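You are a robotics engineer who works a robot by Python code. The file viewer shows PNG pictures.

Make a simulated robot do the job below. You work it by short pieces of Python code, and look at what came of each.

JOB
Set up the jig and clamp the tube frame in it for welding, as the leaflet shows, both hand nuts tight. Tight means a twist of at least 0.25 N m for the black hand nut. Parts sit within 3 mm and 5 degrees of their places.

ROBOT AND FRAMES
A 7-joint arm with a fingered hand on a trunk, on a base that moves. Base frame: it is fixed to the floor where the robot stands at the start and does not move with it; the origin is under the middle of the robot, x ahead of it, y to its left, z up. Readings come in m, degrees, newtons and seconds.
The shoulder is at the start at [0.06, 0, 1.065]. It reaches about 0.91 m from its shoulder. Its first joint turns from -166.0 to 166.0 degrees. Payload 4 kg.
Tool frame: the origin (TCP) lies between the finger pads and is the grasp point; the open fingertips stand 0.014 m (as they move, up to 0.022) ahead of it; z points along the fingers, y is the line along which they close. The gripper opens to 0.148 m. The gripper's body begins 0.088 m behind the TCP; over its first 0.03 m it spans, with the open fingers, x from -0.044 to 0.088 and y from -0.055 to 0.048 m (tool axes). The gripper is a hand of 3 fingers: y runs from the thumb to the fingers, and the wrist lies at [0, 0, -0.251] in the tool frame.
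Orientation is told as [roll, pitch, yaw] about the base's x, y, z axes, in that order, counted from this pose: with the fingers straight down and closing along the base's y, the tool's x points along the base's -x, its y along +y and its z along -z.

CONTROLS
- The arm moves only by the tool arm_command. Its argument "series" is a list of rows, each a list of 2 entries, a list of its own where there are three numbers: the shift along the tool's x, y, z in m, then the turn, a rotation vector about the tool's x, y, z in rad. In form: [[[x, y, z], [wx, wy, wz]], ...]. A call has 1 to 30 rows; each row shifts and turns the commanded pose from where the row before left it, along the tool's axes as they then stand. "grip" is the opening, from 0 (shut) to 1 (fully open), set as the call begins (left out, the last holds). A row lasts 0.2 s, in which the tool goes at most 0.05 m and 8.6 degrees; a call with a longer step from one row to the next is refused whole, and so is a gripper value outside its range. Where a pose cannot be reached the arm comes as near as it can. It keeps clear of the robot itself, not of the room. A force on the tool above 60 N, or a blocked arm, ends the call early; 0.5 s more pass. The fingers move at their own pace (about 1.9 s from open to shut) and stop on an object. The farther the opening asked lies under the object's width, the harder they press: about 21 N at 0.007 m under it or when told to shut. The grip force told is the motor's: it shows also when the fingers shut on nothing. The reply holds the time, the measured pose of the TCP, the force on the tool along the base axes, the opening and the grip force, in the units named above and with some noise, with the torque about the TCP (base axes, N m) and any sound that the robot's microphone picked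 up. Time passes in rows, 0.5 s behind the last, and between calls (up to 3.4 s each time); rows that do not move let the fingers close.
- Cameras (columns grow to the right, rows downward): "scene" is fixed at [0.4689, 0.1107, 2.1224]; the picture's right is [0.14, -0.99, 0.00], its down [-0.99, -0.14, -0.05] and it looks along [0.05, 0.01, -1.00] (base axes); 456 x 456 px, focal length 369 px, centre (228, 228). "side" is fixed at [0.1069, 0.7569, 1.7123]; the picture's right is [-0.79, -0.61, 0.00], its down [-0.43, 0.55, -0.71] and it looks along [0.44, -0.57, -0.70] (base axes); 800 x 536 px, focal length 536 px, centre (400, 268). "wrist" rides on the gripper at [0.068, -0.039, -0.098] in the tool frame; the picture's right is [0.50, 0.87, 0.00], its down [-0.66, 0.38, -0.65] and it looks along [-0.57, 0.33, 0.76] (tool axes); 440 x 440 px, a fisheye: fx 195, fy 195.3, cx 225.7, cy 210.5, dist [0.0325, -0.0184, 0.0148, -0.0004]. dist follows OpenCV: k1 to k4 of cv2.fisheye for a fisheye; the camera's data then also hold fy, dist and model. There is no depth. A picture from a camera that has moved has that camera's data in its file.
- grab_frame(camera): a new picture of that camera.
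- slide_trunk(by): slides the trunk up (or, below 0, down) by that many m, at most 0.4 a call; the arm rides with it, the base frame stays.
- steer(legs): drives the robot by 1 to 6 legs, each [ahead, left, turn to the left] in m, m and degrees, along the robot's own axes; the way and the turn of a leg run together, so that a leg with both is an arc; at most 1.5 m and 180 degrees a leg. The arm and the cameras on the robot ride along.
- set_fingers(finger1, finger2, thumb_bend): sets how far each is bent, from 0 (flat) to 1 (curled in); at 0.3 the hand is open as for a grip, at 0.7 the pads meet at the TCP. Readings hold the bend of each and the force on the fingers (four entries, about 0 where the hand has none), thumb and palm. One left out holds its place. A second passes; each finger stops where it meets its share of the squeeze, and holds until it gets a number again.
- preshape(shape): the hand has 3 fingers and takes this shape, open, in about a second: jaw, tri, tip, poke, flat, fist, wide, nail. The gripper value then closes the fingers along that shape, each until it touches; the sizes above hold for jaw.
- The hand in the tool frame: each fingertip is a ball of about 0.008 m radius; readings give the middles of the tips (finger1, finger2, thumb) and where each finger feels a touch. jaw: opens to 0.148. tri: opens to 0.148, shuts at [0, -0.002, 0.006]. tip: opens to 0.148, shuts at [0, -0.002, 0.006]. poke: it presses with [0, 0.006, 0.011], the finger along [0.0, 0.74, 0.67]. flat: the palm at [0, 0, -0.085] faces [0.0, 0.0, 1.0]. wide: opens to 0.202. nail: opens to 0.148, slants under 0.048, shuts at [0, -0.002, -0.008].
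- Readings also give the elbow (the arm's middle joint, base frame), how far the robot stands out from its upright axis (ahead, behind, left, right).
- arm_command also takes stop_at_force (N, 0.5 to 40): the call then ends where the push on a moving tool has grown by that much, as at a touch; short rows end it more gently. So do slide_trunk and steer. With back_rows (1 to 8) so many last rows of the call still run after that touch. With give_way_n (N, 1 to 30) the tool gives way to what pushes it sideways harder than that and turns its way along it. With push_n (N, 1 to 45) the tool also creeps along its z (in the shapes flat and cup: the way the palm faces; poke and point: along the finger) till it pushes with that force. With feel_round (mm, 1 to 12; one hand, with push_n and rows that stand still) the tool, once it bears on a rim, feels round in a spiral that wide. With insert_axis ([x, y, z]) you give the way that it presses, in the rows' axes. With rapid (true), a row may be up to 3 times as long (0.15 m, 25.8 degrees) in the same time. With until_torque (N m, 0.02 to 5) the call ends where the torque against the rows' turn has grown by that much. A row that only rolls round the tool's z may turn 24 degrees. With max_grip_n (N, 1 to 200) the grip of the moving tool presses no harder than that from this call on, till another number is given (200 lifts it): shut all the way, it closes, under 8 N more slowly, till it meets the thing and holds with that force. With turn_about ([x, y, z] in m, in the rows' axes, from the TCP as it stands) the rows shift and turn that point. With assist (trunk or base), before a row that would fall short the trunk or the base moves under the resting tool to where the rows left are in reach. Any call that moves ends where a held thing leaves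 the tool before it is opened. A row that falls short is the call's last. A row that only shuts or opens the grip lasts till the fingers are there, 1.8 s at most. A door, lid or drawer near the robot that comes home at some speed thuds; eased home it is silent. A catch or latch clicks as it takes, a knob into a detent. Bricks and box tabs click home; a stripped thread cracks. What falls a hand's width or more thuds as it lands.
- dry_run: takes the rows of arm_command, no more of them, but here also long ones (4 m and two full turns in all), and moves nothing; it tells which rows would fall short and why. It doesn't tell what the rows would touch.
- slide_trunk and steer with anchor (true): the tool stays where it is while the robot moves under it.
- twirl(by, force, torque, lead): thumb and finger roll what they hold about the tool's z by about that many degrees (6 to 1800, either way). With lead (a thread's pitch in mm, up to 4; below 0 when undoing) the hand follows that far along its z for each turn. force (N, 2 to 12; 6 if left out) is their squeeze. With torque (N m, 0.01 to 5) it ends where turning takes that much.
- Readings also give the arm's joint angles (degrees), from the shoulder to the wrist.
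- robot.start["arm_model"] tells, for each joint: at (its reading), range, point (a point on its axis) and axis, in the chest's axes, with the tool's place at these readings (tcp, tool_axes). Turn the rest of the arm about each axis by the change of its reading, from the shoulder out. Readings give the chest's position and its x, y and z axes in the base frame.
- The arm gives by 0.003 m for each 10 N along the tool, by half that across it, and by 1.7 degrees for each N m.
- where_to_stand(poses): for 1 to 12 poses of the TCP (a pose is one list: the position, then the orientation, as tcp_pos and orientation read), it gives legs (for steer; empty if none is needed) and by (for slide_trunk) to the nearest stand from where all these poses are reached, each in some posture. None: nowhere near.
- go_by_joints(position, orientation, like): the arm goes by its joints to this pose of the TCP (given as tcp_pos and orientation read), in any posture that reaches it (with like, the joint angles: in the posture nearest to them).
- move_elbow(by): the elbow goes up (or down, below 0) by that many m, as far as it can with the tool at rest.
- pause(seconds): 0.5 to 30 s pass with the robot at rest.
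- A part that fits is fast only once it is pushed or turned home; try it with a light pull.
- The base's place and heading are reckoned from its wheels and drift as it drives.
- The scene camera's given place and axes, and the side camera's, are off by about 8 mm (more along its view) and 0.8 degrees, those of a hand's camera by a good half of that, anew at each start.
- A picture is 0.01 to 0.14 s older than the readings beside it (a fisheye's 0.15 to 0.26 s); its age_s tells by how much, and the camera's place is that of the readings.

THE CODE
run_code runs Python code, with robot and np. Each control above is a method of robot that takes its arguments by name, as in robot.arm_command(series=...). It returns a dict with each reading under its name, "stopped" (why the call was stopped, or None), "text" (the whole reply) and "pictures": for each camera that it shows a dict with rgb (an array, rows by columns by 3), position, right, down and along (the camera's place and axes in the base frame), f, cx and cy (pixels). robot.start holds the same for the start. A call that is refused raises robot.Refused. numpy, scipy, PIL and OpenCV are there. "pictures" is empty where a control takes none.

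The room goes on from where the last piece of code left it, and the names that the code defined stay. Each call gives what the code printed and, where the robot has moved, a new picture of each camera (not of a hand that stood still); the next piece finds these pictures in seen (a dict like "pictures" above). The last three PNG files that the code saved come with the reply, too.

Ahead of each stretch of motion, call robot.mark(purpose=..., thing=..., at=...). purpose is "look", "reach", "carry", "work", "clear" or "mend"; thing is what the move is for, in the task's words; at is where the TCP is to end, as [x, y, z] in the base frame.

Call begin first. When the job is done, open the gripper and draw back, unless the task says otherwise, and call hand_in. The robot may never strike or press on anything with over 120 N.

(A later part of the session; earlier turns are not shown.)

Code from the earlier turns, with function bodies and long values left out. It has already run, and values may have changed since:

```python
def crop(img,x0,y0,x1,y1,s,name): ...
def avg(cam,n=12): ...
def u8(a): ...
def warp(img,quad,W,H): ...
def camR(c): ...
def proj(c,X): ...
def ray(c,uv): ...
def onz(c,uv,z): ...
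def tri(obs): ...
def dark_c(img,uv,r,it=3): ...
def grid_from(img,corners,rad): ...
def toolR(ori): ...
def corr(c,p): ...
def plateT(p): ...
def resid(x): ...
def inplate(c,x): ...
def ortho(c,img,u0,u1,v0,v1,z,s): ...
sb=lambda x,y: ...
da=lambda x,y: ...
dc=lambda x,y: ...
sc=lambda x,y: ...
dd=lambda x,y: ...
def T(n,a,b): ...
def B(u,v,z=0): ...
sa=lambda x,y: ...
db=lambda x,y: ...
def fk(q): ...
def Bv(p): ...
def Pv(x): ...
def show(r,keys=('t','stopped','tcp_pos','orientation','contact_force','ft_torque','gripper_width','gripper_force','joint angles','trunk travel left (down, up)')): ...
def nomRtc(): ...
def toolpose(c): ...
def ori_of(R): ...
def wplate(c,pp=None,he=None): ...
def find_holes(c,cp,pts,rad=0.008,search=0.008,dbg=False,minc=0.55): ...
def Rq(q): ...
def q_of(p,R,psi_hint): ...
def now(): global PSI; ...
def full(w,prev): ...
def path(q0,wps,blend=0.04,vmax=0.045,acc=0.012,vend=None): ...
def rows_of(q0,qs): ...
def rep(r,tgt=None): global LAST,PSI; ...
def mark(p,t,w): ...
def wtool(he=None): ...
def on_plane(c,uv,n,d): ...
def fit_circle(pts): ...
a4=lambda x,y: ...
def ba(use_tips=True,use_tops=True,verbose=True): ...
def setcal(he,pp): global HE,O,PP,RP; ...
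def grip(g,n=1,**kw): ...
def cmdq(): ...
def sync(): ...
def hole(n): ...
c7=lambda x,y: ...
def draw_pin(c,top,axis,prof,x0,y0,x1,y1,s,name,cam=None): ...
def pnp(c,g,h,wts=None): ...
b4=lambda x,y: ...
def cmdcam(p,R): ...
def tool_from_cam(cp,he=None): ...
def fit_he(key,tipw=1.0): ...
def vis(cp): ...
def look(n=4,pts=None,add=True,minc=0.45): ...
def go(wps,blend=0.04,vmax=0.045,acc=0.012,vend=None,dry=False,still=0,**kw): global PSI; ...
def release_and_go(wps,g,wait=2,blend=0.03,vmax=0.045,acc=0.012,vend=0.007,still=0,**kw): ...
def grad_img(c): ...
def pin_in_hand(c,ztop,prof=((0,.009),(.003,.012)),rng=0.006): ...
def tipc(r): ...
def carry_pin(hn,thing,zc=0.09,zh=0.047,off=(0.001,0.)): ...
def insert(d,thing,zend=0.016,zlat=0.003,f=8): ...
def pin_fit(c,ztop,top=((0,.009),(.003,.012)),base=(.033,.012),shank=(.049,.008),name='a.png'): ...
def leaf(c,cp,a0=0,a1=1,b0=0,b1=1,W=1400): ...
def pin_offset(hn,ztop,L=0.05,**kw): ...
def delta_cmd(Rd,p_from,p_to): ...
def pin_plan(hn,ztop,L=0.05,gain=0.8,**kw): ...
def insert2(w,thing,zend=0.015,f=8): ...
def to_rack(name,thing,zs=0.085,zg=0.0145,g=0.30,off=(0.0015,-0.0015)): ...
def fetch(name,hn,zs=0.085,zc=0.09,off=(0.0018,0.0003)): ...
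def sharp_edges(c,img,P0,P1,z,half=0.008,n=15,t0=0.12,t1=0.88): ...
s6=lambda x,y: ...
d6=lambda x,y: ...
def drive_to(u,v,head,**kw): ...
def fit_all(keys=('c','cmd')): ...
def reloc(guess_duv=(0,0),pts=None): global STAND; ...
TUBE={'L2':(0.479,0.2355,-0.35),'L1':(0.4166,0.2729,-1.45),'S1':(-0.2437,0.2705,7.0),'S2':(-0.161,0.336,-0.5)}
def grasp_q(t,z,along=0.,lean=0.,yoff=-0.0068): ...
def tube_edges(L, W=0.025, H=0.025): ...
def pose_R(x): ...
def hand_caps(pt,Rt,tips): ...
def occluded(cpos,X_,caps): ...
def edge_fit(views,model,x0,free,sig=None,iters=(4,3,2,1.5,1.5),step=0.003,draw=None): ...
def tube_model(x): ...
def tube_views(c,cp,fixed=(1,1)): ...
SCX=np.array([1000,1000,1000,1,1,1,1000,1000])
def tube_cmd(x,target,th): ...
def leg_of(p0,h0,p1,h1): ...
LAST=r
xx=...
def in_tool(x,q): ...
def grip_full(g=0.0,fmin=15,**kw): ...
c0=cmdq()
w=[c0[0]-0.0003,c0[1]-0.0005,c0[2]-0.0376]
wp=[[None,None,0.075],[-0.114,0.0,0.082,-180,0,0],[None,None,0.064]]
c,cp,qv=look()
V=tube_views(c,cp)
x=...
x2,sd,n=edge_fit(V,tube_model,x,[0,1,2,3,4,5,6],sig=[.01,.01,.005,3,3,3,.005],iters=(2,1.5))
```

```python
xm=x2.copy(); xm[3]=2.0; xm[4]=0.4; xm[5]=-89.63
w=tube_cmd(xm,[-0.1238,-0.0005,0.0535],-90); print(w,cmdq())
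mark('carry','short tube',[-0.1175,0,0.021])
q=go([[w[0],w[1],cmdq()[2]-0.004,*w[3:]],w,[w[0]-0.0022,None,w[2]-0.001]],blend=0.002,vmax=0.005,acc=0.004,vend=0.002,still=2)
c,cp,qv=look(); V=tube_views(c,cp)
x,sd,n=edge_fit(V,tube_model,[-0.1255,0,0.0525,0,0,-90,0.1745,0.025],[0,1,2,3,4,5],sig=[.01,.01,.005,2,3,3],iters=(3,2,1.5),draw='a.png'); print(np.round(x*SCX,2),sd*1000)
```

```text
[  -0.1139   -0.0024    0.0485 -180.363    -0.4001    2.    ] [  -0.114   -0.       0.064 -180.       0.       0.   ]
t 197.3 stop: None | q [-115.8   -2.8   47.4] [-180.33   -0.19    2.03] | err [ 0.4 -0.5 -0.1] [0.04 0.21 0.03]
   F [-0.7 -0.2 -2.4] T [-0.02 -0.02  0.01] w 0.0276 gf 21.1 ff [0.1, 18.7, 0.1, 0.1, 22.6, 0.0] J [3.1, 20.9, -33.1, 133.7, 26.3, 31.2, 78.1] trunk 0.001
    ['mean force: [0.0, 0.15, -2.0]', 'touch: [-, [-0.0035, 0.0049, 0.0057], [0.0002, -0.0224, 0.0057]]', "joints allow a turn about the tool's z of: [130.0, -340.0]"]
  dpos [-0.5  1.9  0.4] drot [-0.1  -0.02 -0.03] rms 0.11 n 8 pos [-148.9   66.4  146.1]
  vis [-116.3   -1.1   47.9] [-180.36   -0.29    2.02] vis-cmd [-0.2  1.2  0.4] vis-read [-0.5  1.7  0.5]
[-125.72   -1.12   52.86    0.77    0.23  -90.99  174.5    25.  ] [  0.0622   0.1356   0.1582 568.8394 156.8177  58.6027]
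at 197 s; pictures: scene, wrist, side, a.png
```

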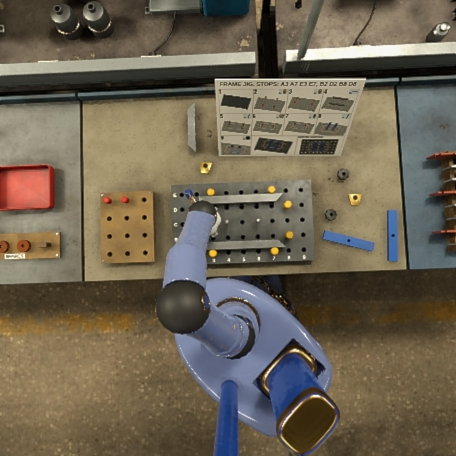

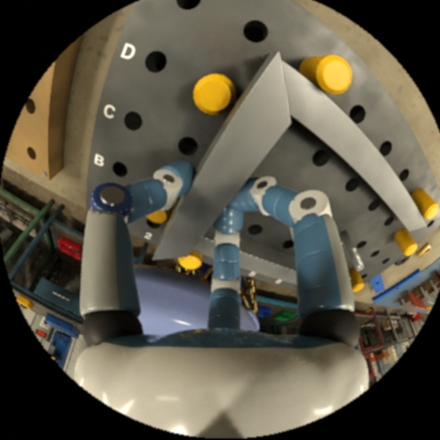

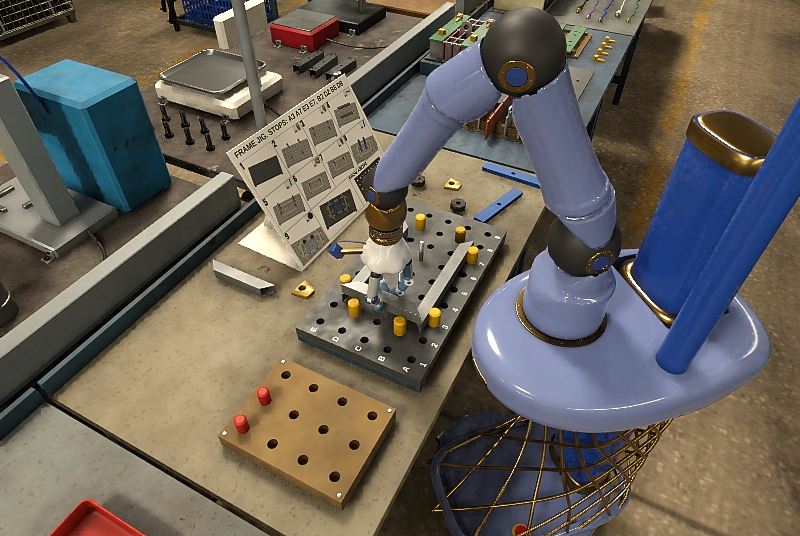

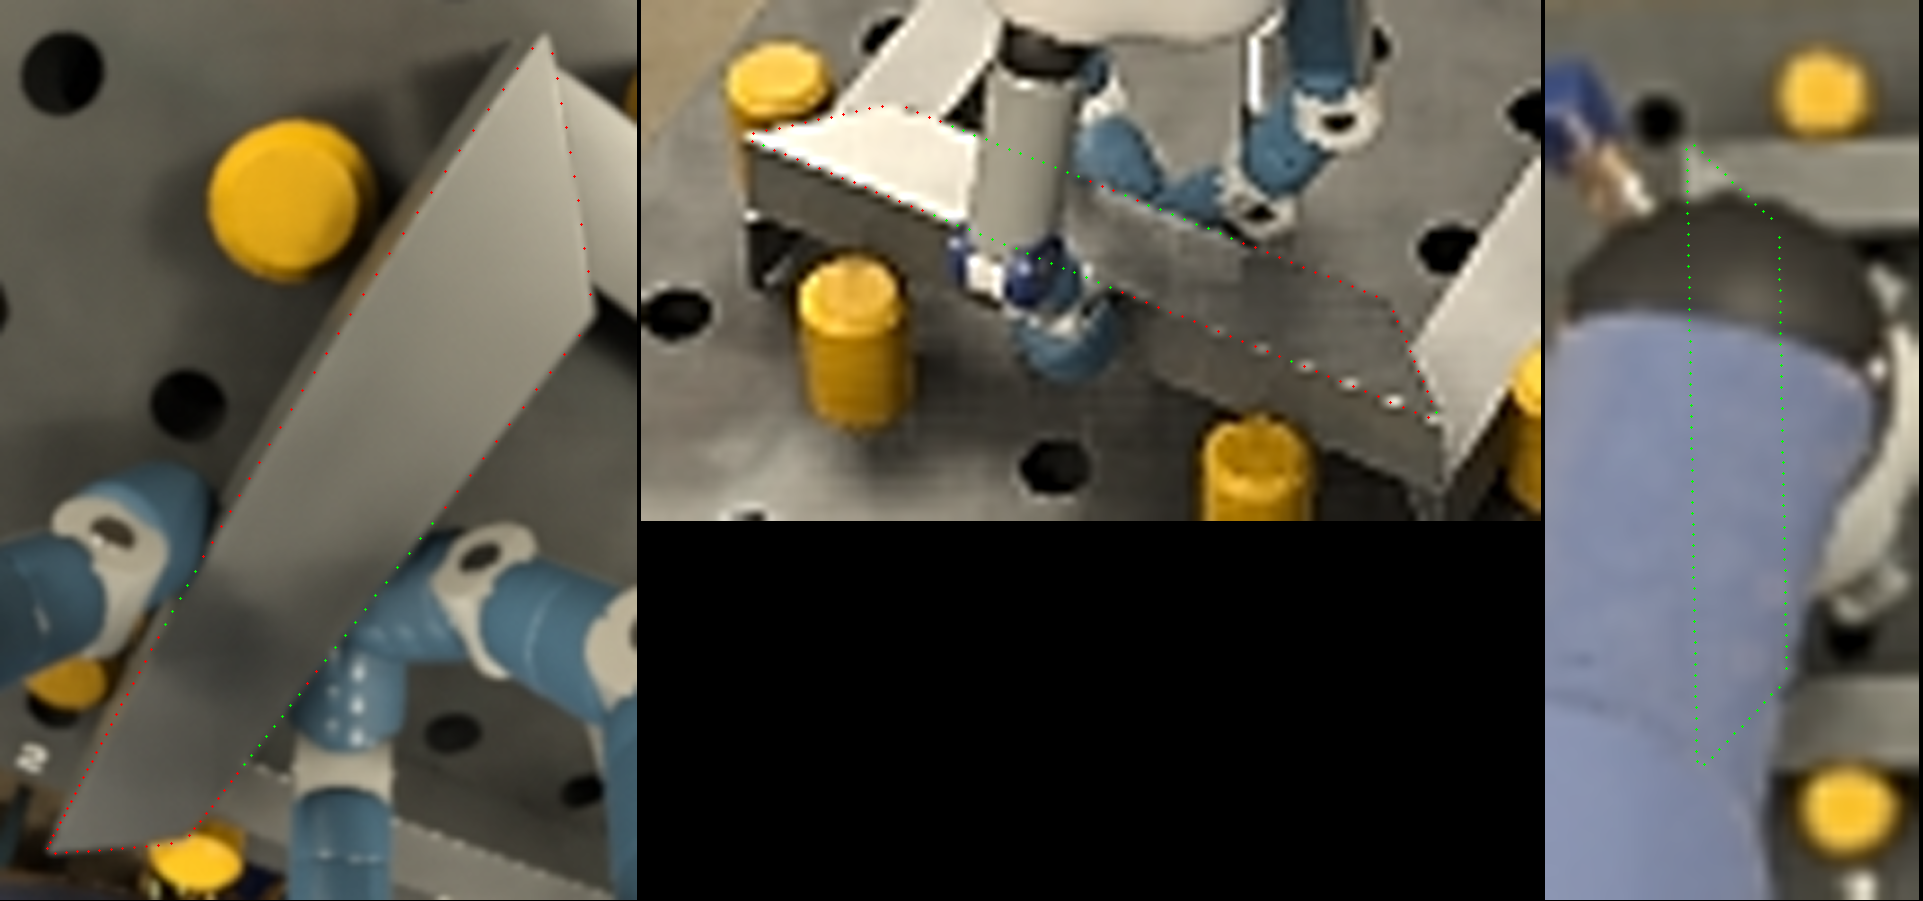

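```python
xm=x.copy(); xm[3]=0.4; xm[5]=-90.85
w=tube_cmd(xm,[-0.1262,-0.0006,0.0525],-90); print(w,cmdq())
q=go([w,[None,None,w[2]-0.031]],blend=0.0005,vmax=0.004,acc=0.0015,vend=0.003,stop_at_force=5)
r=robot.pause(seconds=0.5); rep(r,cmdq())
c,cp,qv=look(); V=tube_views(c,cp)
x,sd,n=edge_fit(V,tube_model,[-0.1255,0,qv[2]+0.005,0,0,-90,0.1745,0.025],[0,1,2,3,4,5],sig=[.01,.01,.005,2,3,3],iters=(3,2,1.5),draw='a.png'); print(np.round(x*SCX,2),sd*1000)
```

```text
[  -0.1166   -0.0017    0.0471 -179.5148   -0.6629    2.3938] [  -0.1161   -0.0024    0.0475 -180.363    -0.4001    2.    ]
t 200.2 stop: stopped in row 11: the force on the tool | q [-115.2   -1.1   19.1] [-179.76   -0.86    2.46] | err [1.5 0.7 3. ] [-0.24 -0.2   0.07]
   F [ 0.3  0.  -1.9] T [-0.03 -0.   -0.06] w 0.0277 gf 21.3 ff [0.0, 0.0, 0.1, 0.0, 20.6, 0.0] J [8.1, 25.4, -28.1, 133.8, 32.3, 27.5, 71.6] trunk 0.001
    ['touch: [-, -, [-0.0002, -0.0213, 0.006]]', "joints allow a turn about the tool's z of: [130.0, -330.0]", '']
t 200.8 stop: None | q [-115.7   -1.8   20.2] [-179.48   -0.78    2.49] | err [ 0.9 -0.1  1.1] [ 0.03 -0.11  0.09]
   F [ 0.3 -0.1  0.3] T [-0.02  0.02 -0.05] w 0.0277 gf 21.5 ff [0.1, 18.9, 0.0, 0.0, 20.7, 0.1] J [8.2, 25.5, -28.0, 133.8, 32.3, 27.5, 71.3] trunk 0.001
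    ['mean force: [0.05, 0.19, -0.99]', 'touch: [-, [-0.0024, 0.0067, 0.0029], [0.0004, -0.0217, 0.0063]]']
  dpos [-0.   1.2 -0.4] drot [ 0.05  0.02 -0.46] rms 0.1 n 7 pos [-148.6   67.2  117.7]
  vis [-116.3   -0.8   19.7] [-179.94   -0.71    2.51] vis-cmd [0.3 1.  0.6] vis-read [-0.6  1.  -0.5]
[-125.24   -0.13   25.07    0.28    0.04  -89.32  174.5    25.  ] [  0.0671   0.1293   0.2303 691.4427 229.2891  65.2995]
at 201 s; pictures: scene, wrist, side, a.png
```

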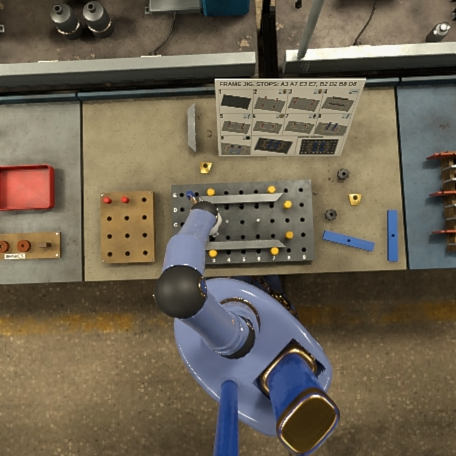

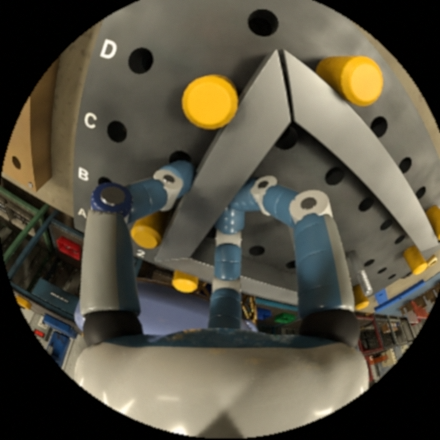

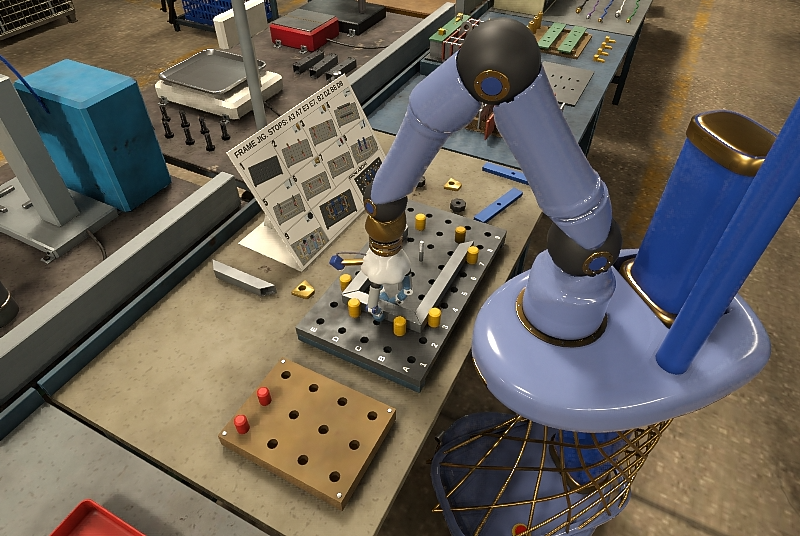

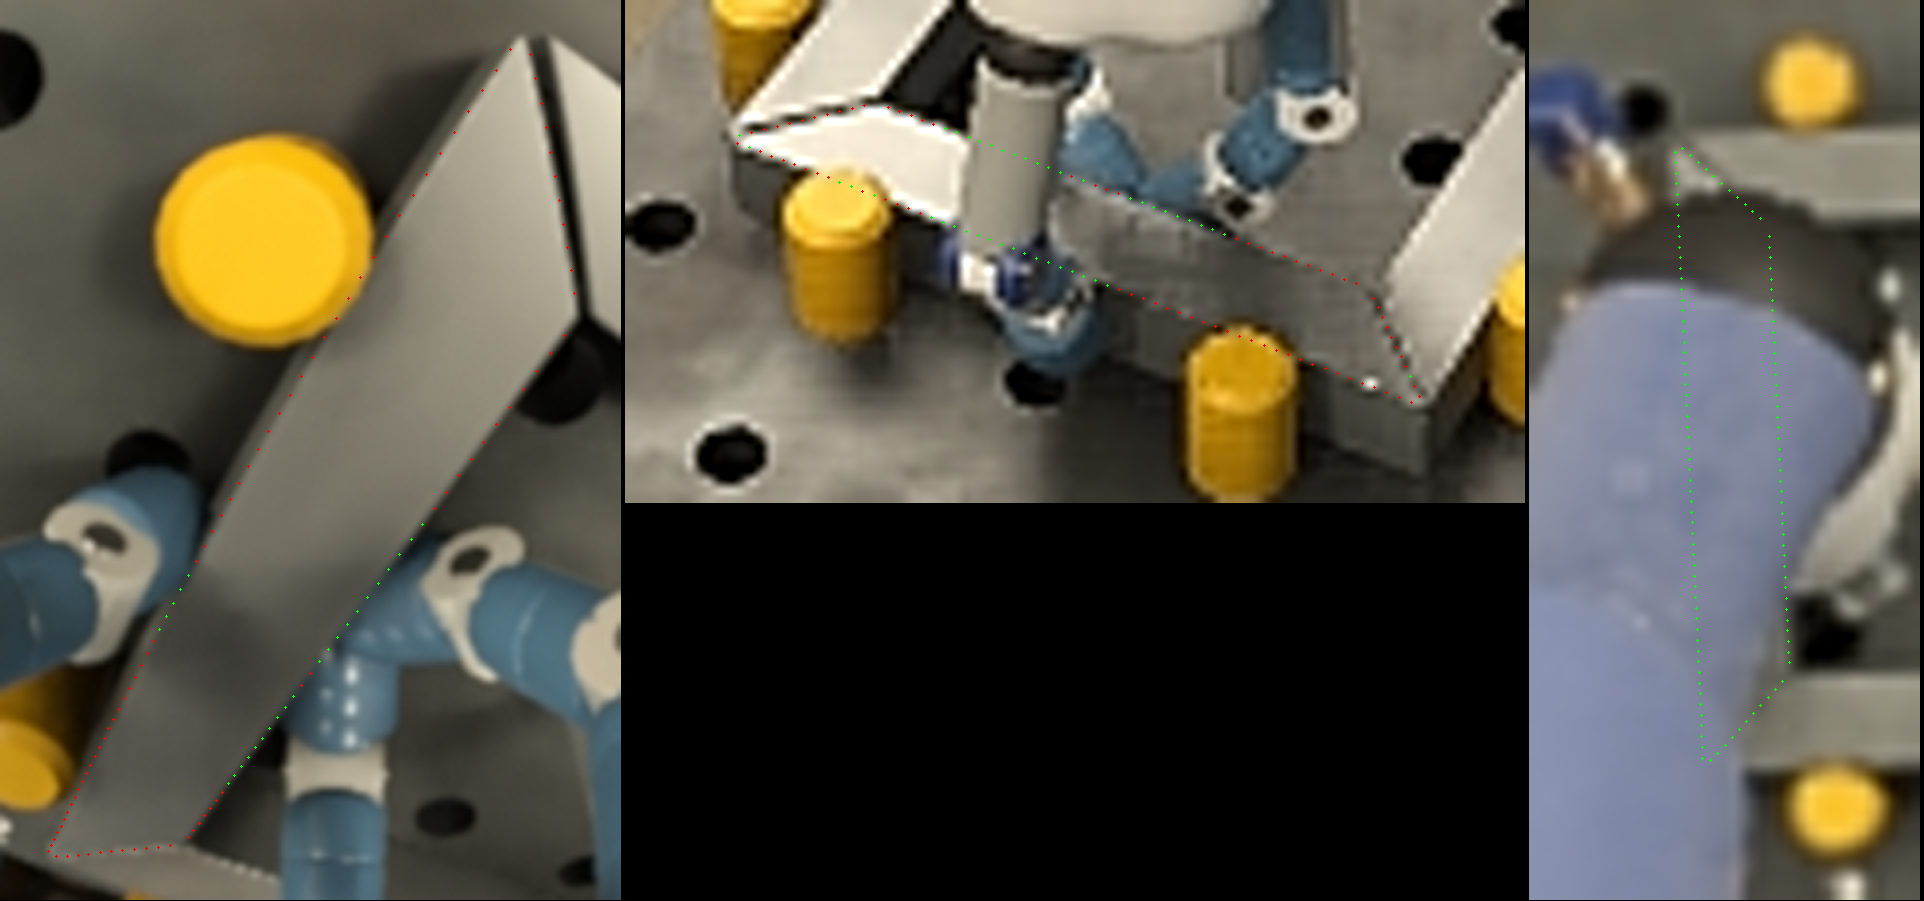

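```python
c0=cmdq(); mark('carry','short tube',[c0[0]-0.001,c0[1],c0[2]])
q=go([[c0[0]-0.0016,c0[1],c0[2]-0.0003,c0[3]-0.5]],vmax=0.002,acc=0.002)
w=grasp_q(TUBE['S2'],0.02,lean=7,yoff=-0.008); w[1]-=0.0006; print(w)
wp=[[None,None,0.075,None,0,0],[-0.16,0.12,0.09,-70,2,0],[w[0]-0.004,w[1]-0.02,0.06,w[3],w[4],w[5]],w]
go(wp+[[None,None,-0.0185]],dry=True)
mark('reach','second short tube',[w[0],w[1],-0.0185])
q0=cmdq(); print(len(path(q0,wp,[0.025,0.08,0.02],0.045,0.012,0.008)))
```

```text
t 201.4 stop: None | q [-116.3   -1.7   19.3] [-180.01   -0.8     2.47] | err [1.9 0.  0.5] [ 0.01 -0.14  0.08]
   F [ 1.4 -0.  -0.3] T [ 0.05  0.04 -0.06] w 0.0276 gf 21.0 ff [0.0, 20.3, 0.0, 0.0, 19.8, 0.0] J [8.0, 25.5, -28.1, 133.8, 32.5, 27.5, 71.9] trunk 0.001
    ['touch: [-, [-0.0025, 0.0057, 0.0036], [0.0003, -0.0209, 0.006]]', "joints allow a turn about the tool's z of: [130.0, -340.0]"]
[np.float64(-0.16929975326115831), np.float64(0.33596283120710974), 0.02, -0.45, np.float64(6.9997841035135275), np.float64(-0.054977306220979336)]
28 every row is in reach
fingertips at the last pose, as now bent (base frame): [[0.874, 0.333, 0.877], [0.885, 0.335, 0.877], [0.887, 0.3, 0.872]]
29
at 201 s; pictures: scene, wrist, side
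```

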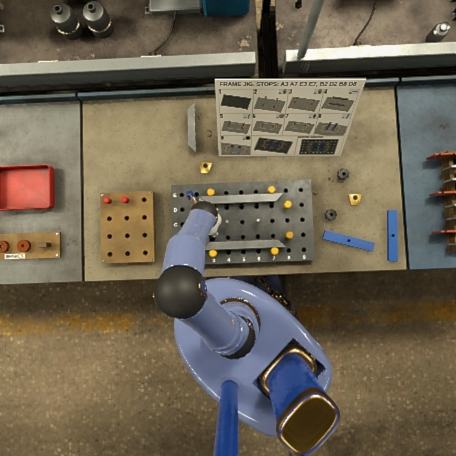

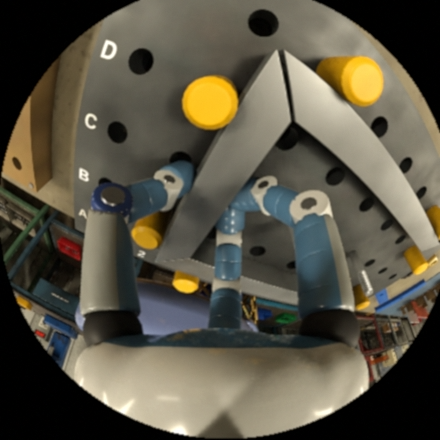

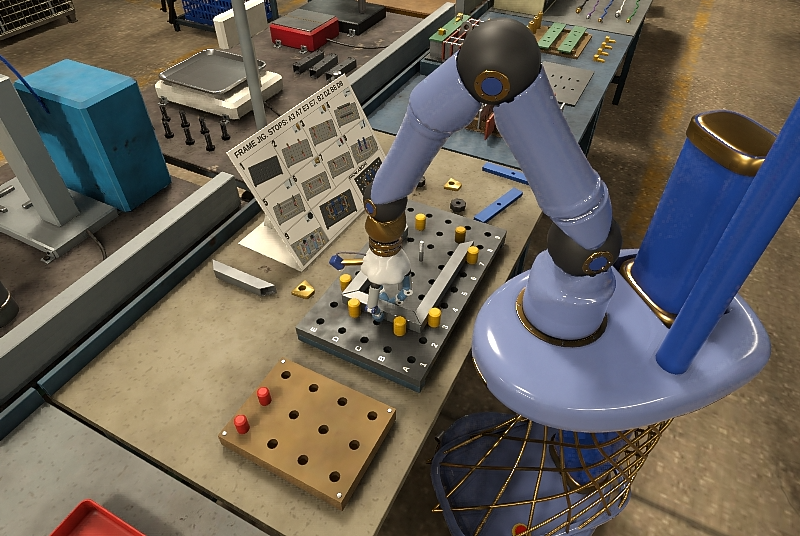

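```python
mark('clear','short tube',[c0[0],c0[1],0.07])
q=grip(0.40)
mark('reach','second short tube',[w[0],w[1],-0.0185])
q=go(wp,blend=[0.025,0.08,0.02],vend=0.008,still=1)
r=robot.pause(seconds=0.5); rep(r,cmdq())
c=avg('wrist',4); cp=wplate(c); V=tube_views(c,cp,fixed=(0,0))
xx,sd,n=edge_fit(V,tube_model,[-0.1613,0.3365,-0.015,0,0,89.55,.1745,.025],[0,1,2,5],sig=[.01,.01,.002,3],iters=(7,5,3,2,1.5),draw='a.png'); print(np.round(xx*SCX,2),sd*1000)
print(now(),xx[:3]-now()[:3])
```

```text
t 202.9 stop: None | q [-116.8   -1.8   17.6] [-179.93   -0.82    2.45] 
   F [ 0.6 -1.1  0.1] T [0.04 0.01 0.02] w 0.0588 gf 0.0 ff [0.2, 0.1, 0.1, 0.1, 0.0, 0.0] J [8.1, 25.7, -27.9, 133.7, 32.6, 27.3, 71.7] trunk 0.001
    ['mean force: [0.17, -1.06, 0.46]', "joints allow a turn about the tool's z of: [130.0, -340.0]"]
   tips [[31.7, 18.7, 6.0], [-31.4, 18.7, 6.4], [-0.6, -37.8, 5.5]]
t 209.1 stop: None | q [-167.6  336.8   20.2] [-0.71  6.96 -0.12] | err [1.7 0.8 0.2] [-0.26 -0.04 -0.06]
   F [0.5 0.6 0.9] T [ 0.02 -0.    0.05] w 0.0587 gf 0.1 ff [0.0, 0.0, 0.0, 0.0, 0.0, 0.1] J [35.2, 66.9, 5.0, 45.1, -6.9, 61.4, -74.7] trunk 0.001
    ["joints allow a turn about the tool's z of: [260.0, -110.0]"]
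t 209.6 stop: None | q [-167.7  336.8   20.3] [-0.73  7.01 -0.11] | err [1.6 0.8 0.3] [-0.28  0.01 -0.05]
   F [ 0.1  0.3 -0.2] T [0.01 0.01 0.03] w 0.0587 gf 0.0 ff [0.1, 0.0, 0.1, 0.0, 0.0, 0.0] J [35.2, 66.8, 5.0, 45.3, -6.9, 61.3, -74.7] trunk 0.001
    ['mean force: [-0.03, -0.06, 0.02]']
[-162.6   337.83  -14.79    0.      0.     89.52  174.5    25.  ] [ 0.0695  0.1284  0.2314 53.2552]
[-0.1677  0.3368  0.0203 -0.7338  7.0057 -0.1097] [ 0.0051  0.001  -0.0351]
at 210 s; pictures: scene, wrist, side, a.png
```

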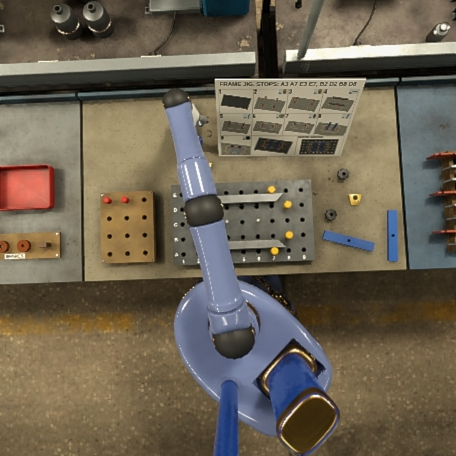

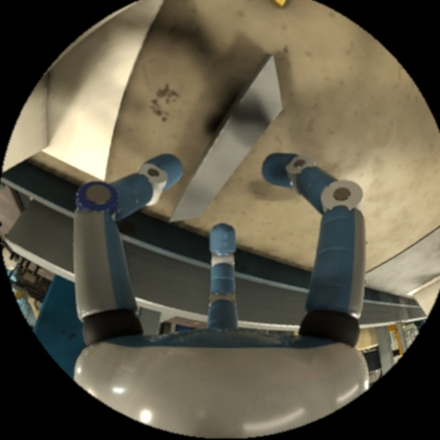

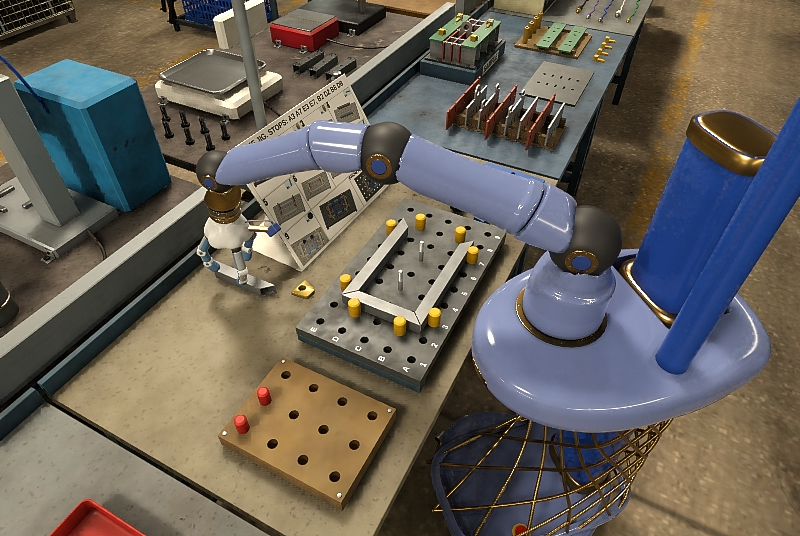

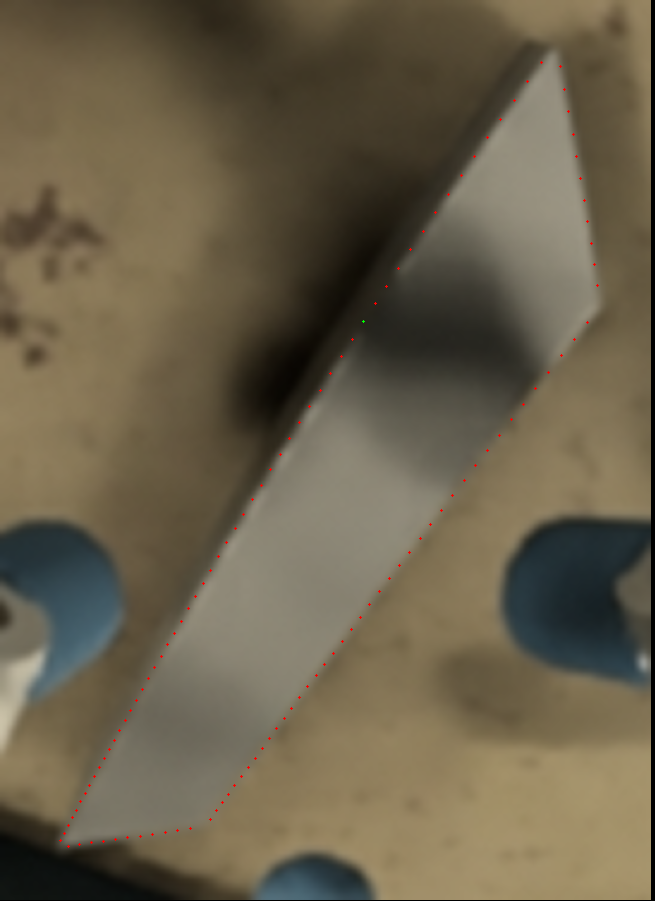

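```python
c0=cmdq(); w=[c0[0]-0.0029,c0[1]-0.0005,c0[2]-0.0394,c0[3]+0.2]
mark('reach','second short tube',w)
q=go([[w[0],w[1],0.005,w[3]],w],blend=0.006,vmax=0.015,acc=0.008,vend=0.005)
assert np.linalg.norm(LAST['contact_force'])<3
q=grip_full(max_grip_n=30,fmin=19)
assert LAST['finger forces'][4]>17
wp=[[None,None,0.07],[-0.165,0.12,0.095,0,7,0],[-0.02,0.02,0.10,0,7,0],[0.116,0.0,0.09,0,7,0],[None,None,0.064]]
go(wp,blend=[0.04,0.08,0.08,0.015],vmax=0.036,acc=0.007,vend=0.006,dry=True)
```

```text
t 211.0 stop: None | q [-168.2  335.5  -19.1] [-0.19  6.94 -0.12] | err [4.  0.  0.3] [ 0.06 -0.06 -0.06]
   F [-0.4 -0.1  2.3] T [-0.07  0.    0.  ] w 0.0588 gf 0.1 ff [2.0, 0.0, 0.0, 0.0, 0.1, 0.1] J [35.0, 70.4, 5.0, 45.1, -7.2, 57.9, -74.9] trunk 0.001
    ['touch: [[0.034, 0.0147, 0.0152], -, -]', "joints allow a turn about the tool's z of: [270.0, -110.0]"]
t 212.9 stop: None | q [-170.   335.2  -21.7] [-0.3   7.02  0.01] 
   F [-0.2  0.   0.1] T [ 0.01 -0.03  0.  ] w 0.031 gf 21.2 ff [6.0, 4.5, 0.1, 0.0, 10.8, 0.0] J [35.0, 70.4, 4.9, 45.3, -7.2, 57.7, -74.8] trunk 0.001
    ['mean force: [-0.47, 0.13, 1.31]', 'touch: [[0.0123, 0.0052, 0.0039], [-0.0152, 0.005, 0.0029], [-0.0002, -0.0202, 0.0052]]', "joints allow a turn about the tool's z of: [270.0, -110.0]"]
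   tips [[12.1, 11.1, 3.8], [-14.5, 10.8, 2.6], [0.3, -25.2, 5.8]]
t 213.6 stop: None | q [-170.2  335.2  -21.7] [-0.27  7.07  0.04] | err [ 2.  -0.2 -2.3] [-0.02  0.07  0.09]
   F [ 0.1 -0.5  0.2] T [0.   0.02 0.  ] w 0.029 gf 20.8 ff [15.2, 13.3, 0.0, 0.0, 24.1, 0.0] J [35.0, 70.4, 4.9, 45.3, -7.2, 57.6, -74.8] trunk 0.001
    ['mean force: [0.07, 0.01, -0.17]', 'touch: [[0.0032, 0.0047, 0.0035], [-0.0056, 0.0056, 0.0032], [0.0007, -0.0214, 0.0052]]']
   tips [[5.0, 10.2, 1.7], [-6.7, 9.9, 1.9], [0.3, -25.2, 5.8]]
22 every row is in reach
fingertips at the last pose, as now bent (base frame): [[0.593, -0.005, 0.958], [0.605, -0.003, 0.961], [0.605, -0.038, 0.955]]
at 214 s; pictures: scene, wrist, side
```

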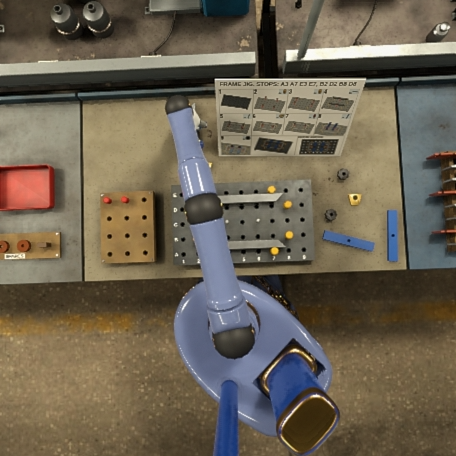

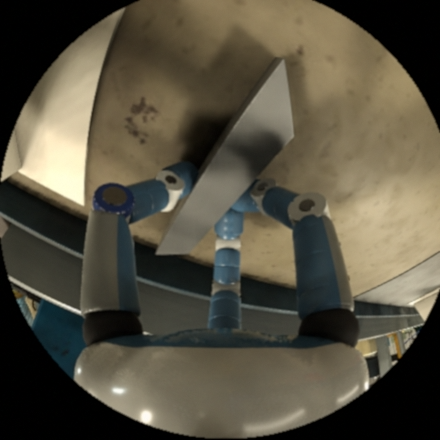

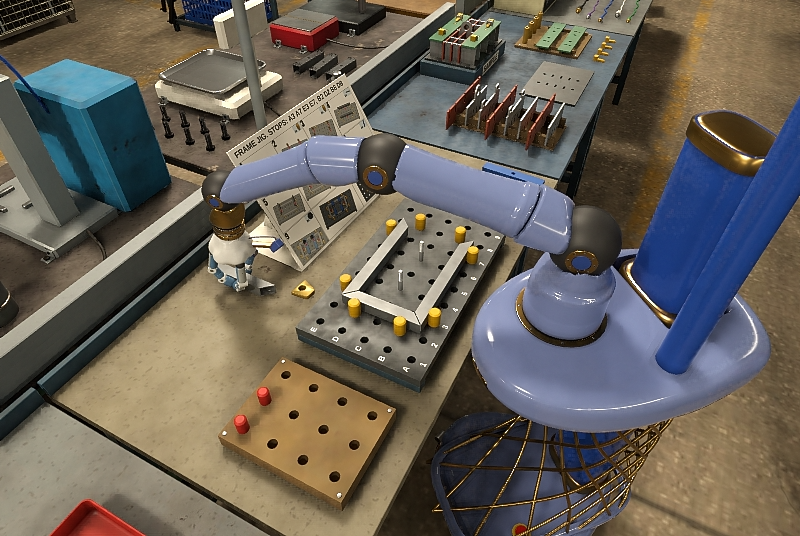

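```python
mark('carry','second short tube',[0.1175,0,0.02])
q=go(wp,blend=[0.04,0.08,0.08,0.015],vmax=0.036,acc=0.007,vend=0.006,still=2)
c,cp,qv=look(); V=tube_views(c,cp)
x,sd,n=edge_fit(V,tube_model,[qv[0]+0.008,qv[1],qv[2]+0.006,0,0,90,0.1745,0.025],[0,1,2,4,5],sig=[.01,.01,.005,3,3],iters=(6,4,3,2,1.5)); print(np.round(x*SCX,2),sd*1000)
x2,sd,n=edge_fit(V,tube_model,x,[0,1,2,3,4,5],sig=[.01,.01,.005,3,3,3],iters=(2,1.5),draw='a.png'); print(np.round(x2*SCX,2),sd*1000)
for nm,x0 in [('A',[0.0,-0.0755,0.025,0,0,0,0.2745,0.025]),('E',[0.0,0.0755,0.025,0,0,180,0.2745,0.025]),('left',[-0.1255,0,0.025,0,0,-90,0.1745,0.025])]:
    xx,sd,n=edge_fit(V[1:],tube_model,x0,[0,1,5],iters=(1.2,1.0),step=0.002); print(nm,np.round(xx*SCX,2),n)
```

```text
t 218.5 stop: None | q [119.   -1.5  63.7] [-0.18  7.03 -0.08] | err [ 3.  -1.5 -0.3] [-0.18  0.03 -0.08]
   F [ 0.1 -0.2 -2.2] T [-0.01  0.04  0.  ] w 0.0282 gf 21.3 ff [15.3, 12.8, 0.0, 0.0, 27.3, 0.0] J [72.4, 16.0, -1.5, 132.8, 8.9, 25.2, -126.4] trunk 0.001
    ['mean force: [-0.02, -0.15, -2.32]', 'touch: [[0.0059, 0.0034, 0.0035], [-0.0086, 0.0026, 0.0051], [0.0001, -0.0217, 0.006]]', "joints allow a turn about the tool's z of: [350.0, -110.0]"]
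  dpos [ 0.4 -0.4 -0.9] drot [-0.17  0.09 -0.14] rms 0.15 n 7 pos [155.5 -80.3 151.2]
  vis [119.4  -2.1  62.6] [-0.32  6.86 -0.  ] vis-cmd [ 3.4 -2.1 -1.4] vis-read [ 0.4 -0.6 -1.1]
[128.86   1.49  67.8    0.     1.85  88.08 174.5   25.  ] [  0.0524   0.114    0.1357 124.3675  52.3326]
[128.84   1.5   67.75   0.92   1.83  88.07 174.5   25.  ] [  0.0539   0.109    0.1386 514.4217 130.2494  54.6834]
A [ -1.02 -75.83  25.     0.     0.     0.03 274.5   25.  ] [276, 187]
E [ -0.94  75.67  25.     0.     0.   179.98 274.5   25.  ] [281, 262]
left [-125.75   -0.68   25.      0.      0.    -89.97  174.5    25.  ] [181, 171]
at 219 s; pictures: scene, wrist, side, a.png
```

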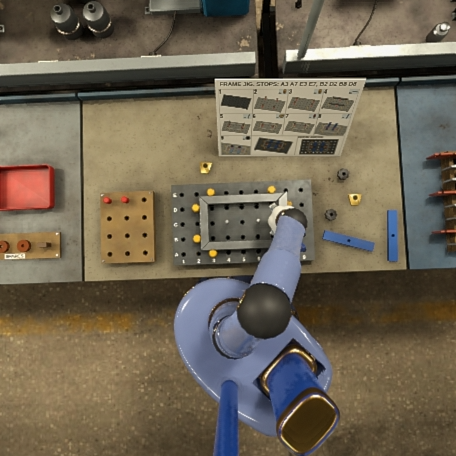

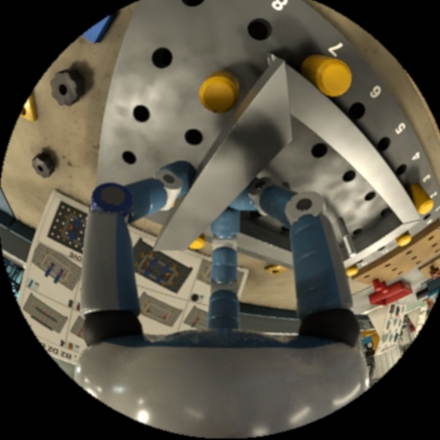

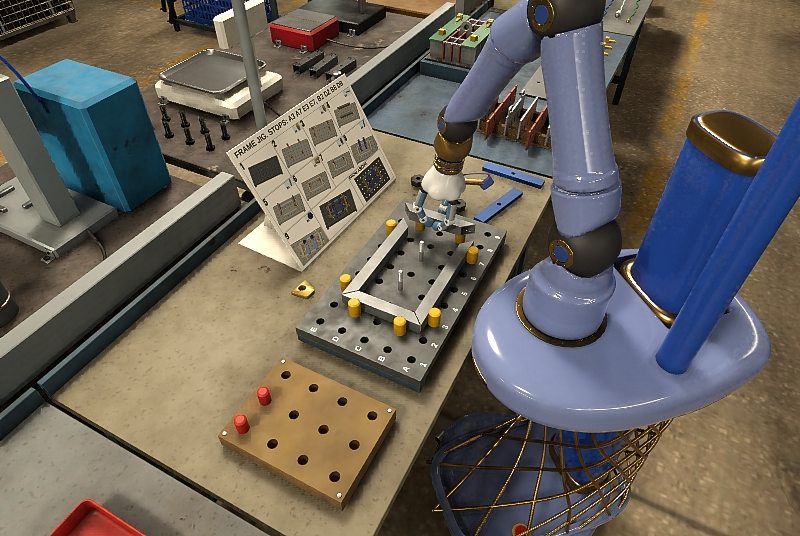

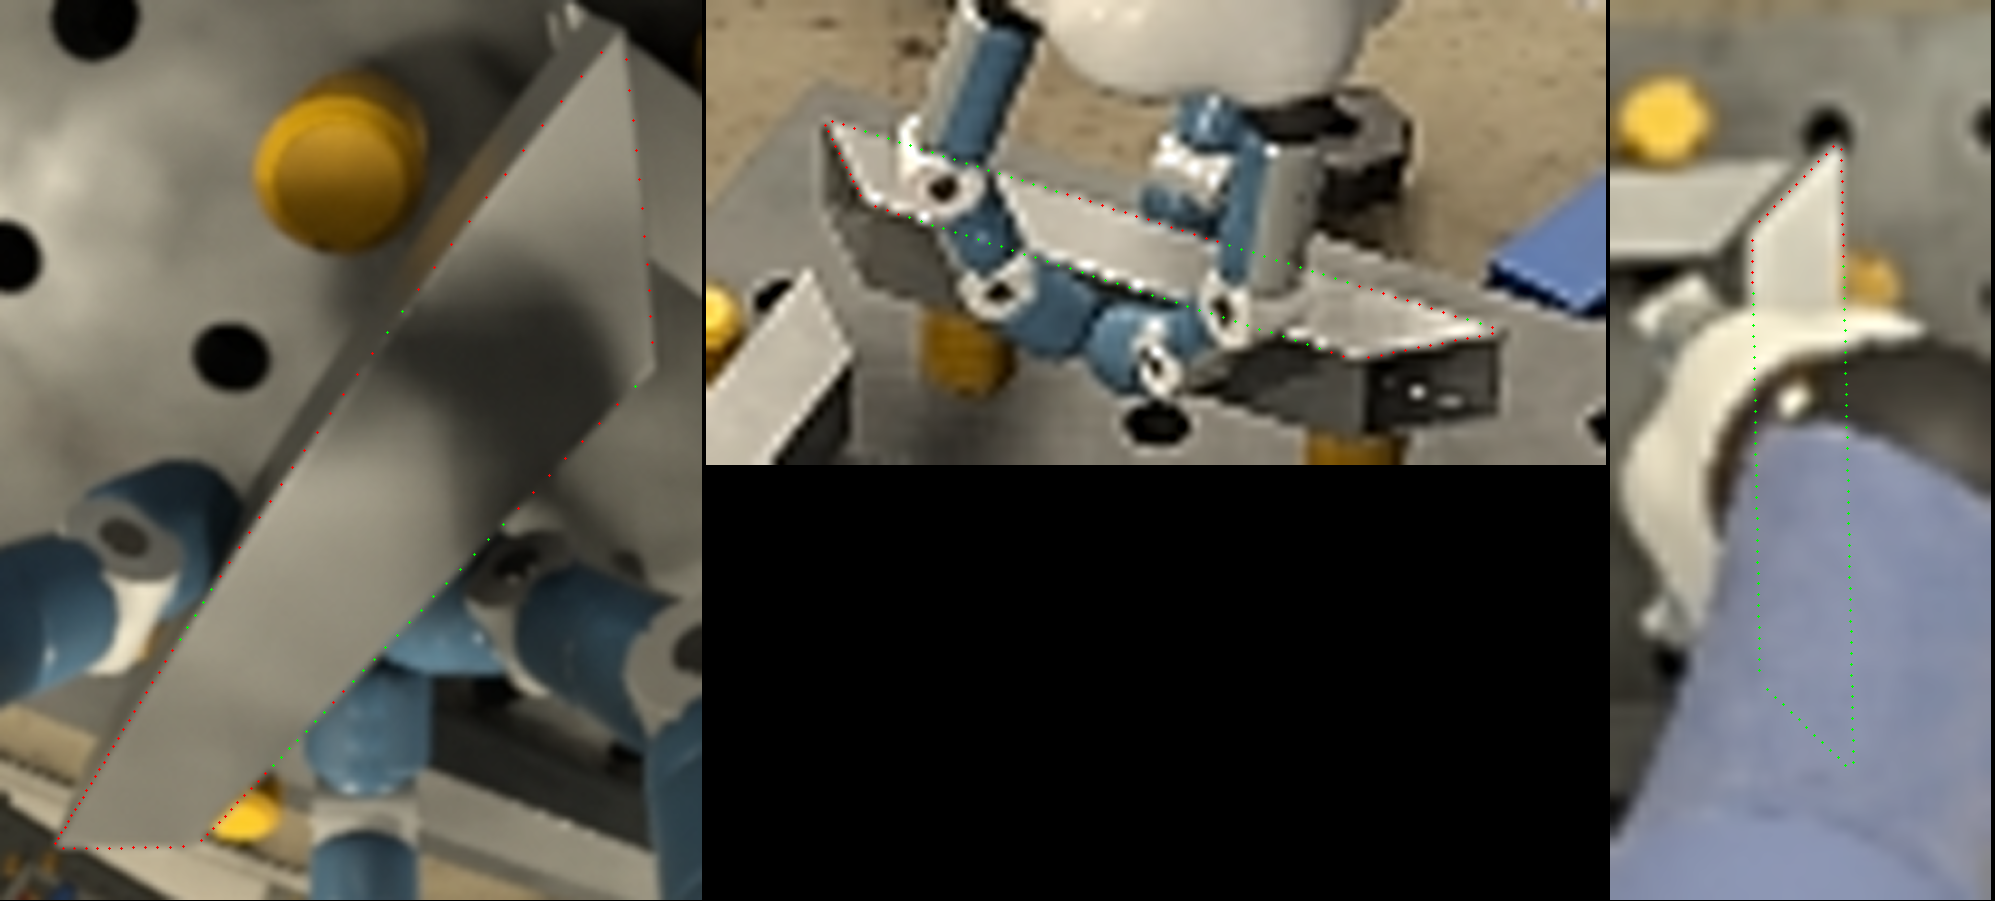

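```python
xm=x2.copy(); xm[3]=0.6
w=tube_cmd(xm,[0.1238,0.0,0.0535],90); print(w,cmdq())
q=go([[w[0],w[1],cmdq()[2]-0.003,*w[3:]],w,[w[0]+0.002,None,w[2]-0.001]],blend=0.002,vmax=0.005,acc=0.004,vend=0.002,still=2)
c,cp,qv=look(); V=tube_views(c,cp)
x,sd,n=edge_fit(V,tube_model,[0.1255,0,0.0525,0,0,90,0.1745,0.025],[0,1,2,3,4,5],sig=[.01,.01,.005,2,3,3],iters=(3,2,1.5),draw='a.png'); print(np.round(x*SCX,2),sd*1000)
```

```text
[ 0.1111 -0.0018  0.0496  1.9835  8.8212 -0.3587] [ 0.116  0.     0.064 -0.     7.     0.   ]
t 220.4 stop: None | q [115.2  -1.1  47. ] [ 1.86  8.83 -0.12] | err [ 2.1  0.7 -1.6] [-0.13  0.01  0.23]
   F [-1.3 -0.2 -1.9] T [ 0.01 -0.   -0.01] w 0.0284 gf 21.3 ff [14.4, 13.1, 0.0, 0.0, 27.2, 0.0] J [74.8, 17.4, 1.0, 135.2, 11.5, 19.8, -131.1] trunk 0.001
    ['mean force: [0.43, -0.43, -2.07]', 'touch: [[0.0058, 0.0033, 0.0036], [-0.009, 0.0033, 0.0051], [0.0005, -0.0224, 0.0056]]', "joints allow a turn about the tool's z of: [360.0, -110.0]"]
  dpos [ 0.9 -2.3  1.2] drot [-0.02  0.38 -0.03] rms 0.05 n 5 pos [154.5 -83.2 134.3]
  vis [115.5  -3.4  48.4] [1.8  8.81 0.25] vis-cmd [ 2.4 -1.6 -0.2] vis-read [ 0.3 -2.3  1.4]
[124.68   0.39  53.28   2.17  -0.11  90.2  174.5   25.  ] [  0.0522   0.1098   0.1284 517.9037 112.0555  53.7472]
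at 220 s; pictures: scene, wrist, side
```

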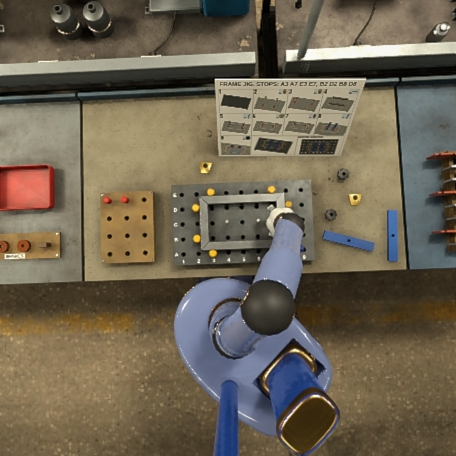

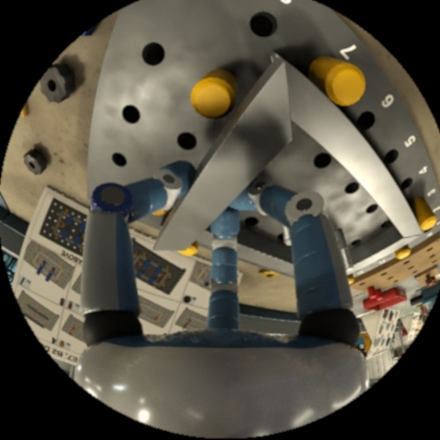

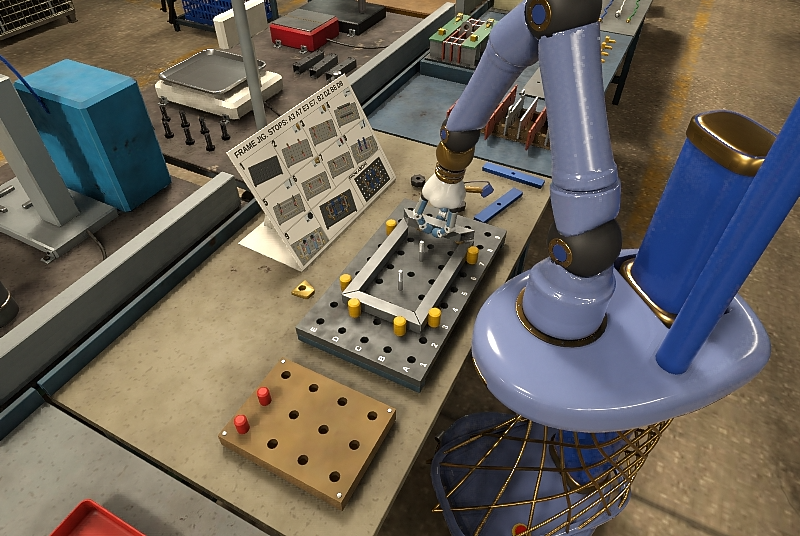

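```python
xm=x.copy(); xm[3]=1.3; xm[5]=90.1
w=tube_cmd(xm,[0.1261,0.0,0.0528],90); print(w,cmdq())
q=go([w,[None,None,w[2]-0.032]],blend=0.0005,vmax=0.004,acc=0.0015,vend=0.003,stop_at_force=5)
r=robot.pause(seconds=0.5); rep(r,cmdq())
c,cp,qv=look(); V=tube_views(c,cp)
x,sd,n=edge_fit(V,tube_model,[0.1255,0,qv[2]+0.005,0,0,90,0.1745,0.025],[0,1,2,3,4,5],sig=[.01,.01,.005,2,3,3],iters=(3,2,1.5),draw='a.png'); print(np.round(x*SCX,2),sd*1000)
```

```text
[ 0.1146 -0.0022  0.0478  1.9829  8.7102 -1.6641] [ 0.1131 -0.0018  0.0486  1.9835  8.8212 -0.3587]
t 223.3 stop: stopped in row 11: the force on the tool | q [116.6  -2.7  17.8] [ 2.    8.61 -1.52] | err [ 2.  -0.5  1.9] [ 0.02 -0.1   0.14]
   F [-1.   0.3 -0.8] T [-0.02  0.02 -0.05] w 0.0288 gf 20.7 ff [14.9, 13.2, 0.0, 0.0, 27.1, 0.1] J [74.2, 22.2, 1.1, 136.1, 10.5, 13.4, -130.1] trunk 0.001
    ['touch: [[0.0057, 0.0033, 0.004], [-0.0086, 0.0025, 0.0053], [-0.0003, -0.0224, 0.0058]]', "joints allow a turn about the tool's z of: [360.0, -120.0]", '']
t 223.8 stop: None | q [116.6  -2.7  17.8] [ 2.    8.61 -1.52] | err [ 2.  -0.5  0. ] [ 0.02 -0.1   0.15]
   F [-0.  -0.2 -2. ] T [-0.    0.05 -0.01] w 0.0288 gf 21.3 ff [15.0, 13.2, 0.1, 0.0, 27.1, 0.0] J [74.2, 22.2, 1.1, 136.1, 10.6, 13.4, -130.1] trunk 0.001
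    ['mean force: [-0.37, -0.07, -1.95]', 'touch: [[0.0054, 0.0029, 0.0036], [-0.0084, 0.0029, 0.0053], [-0.0008, -0.0218, 0.0055]]']
  dpos [ 0.8 -1.5  0.5] drot [ 0.35  0.22 -0.06] rms 0.0 n 3 pos [153.7 -83.6 105.7]
  vis [117.1  -3.6  18.9] [ 1.92  8.96 -1.3 ] vis-cmd [ 2.5 -1.4  1.1] vis-read [ 0.6 -1.   1.1]
[126.14  -0.14  24.94   0.52  -0.28  89.97 174.5   25.  ] [  0.057    0.0943   0.1507 558.1416 145.7076  58.4257]
at 224 s; pictures: scene, wrist, side
```

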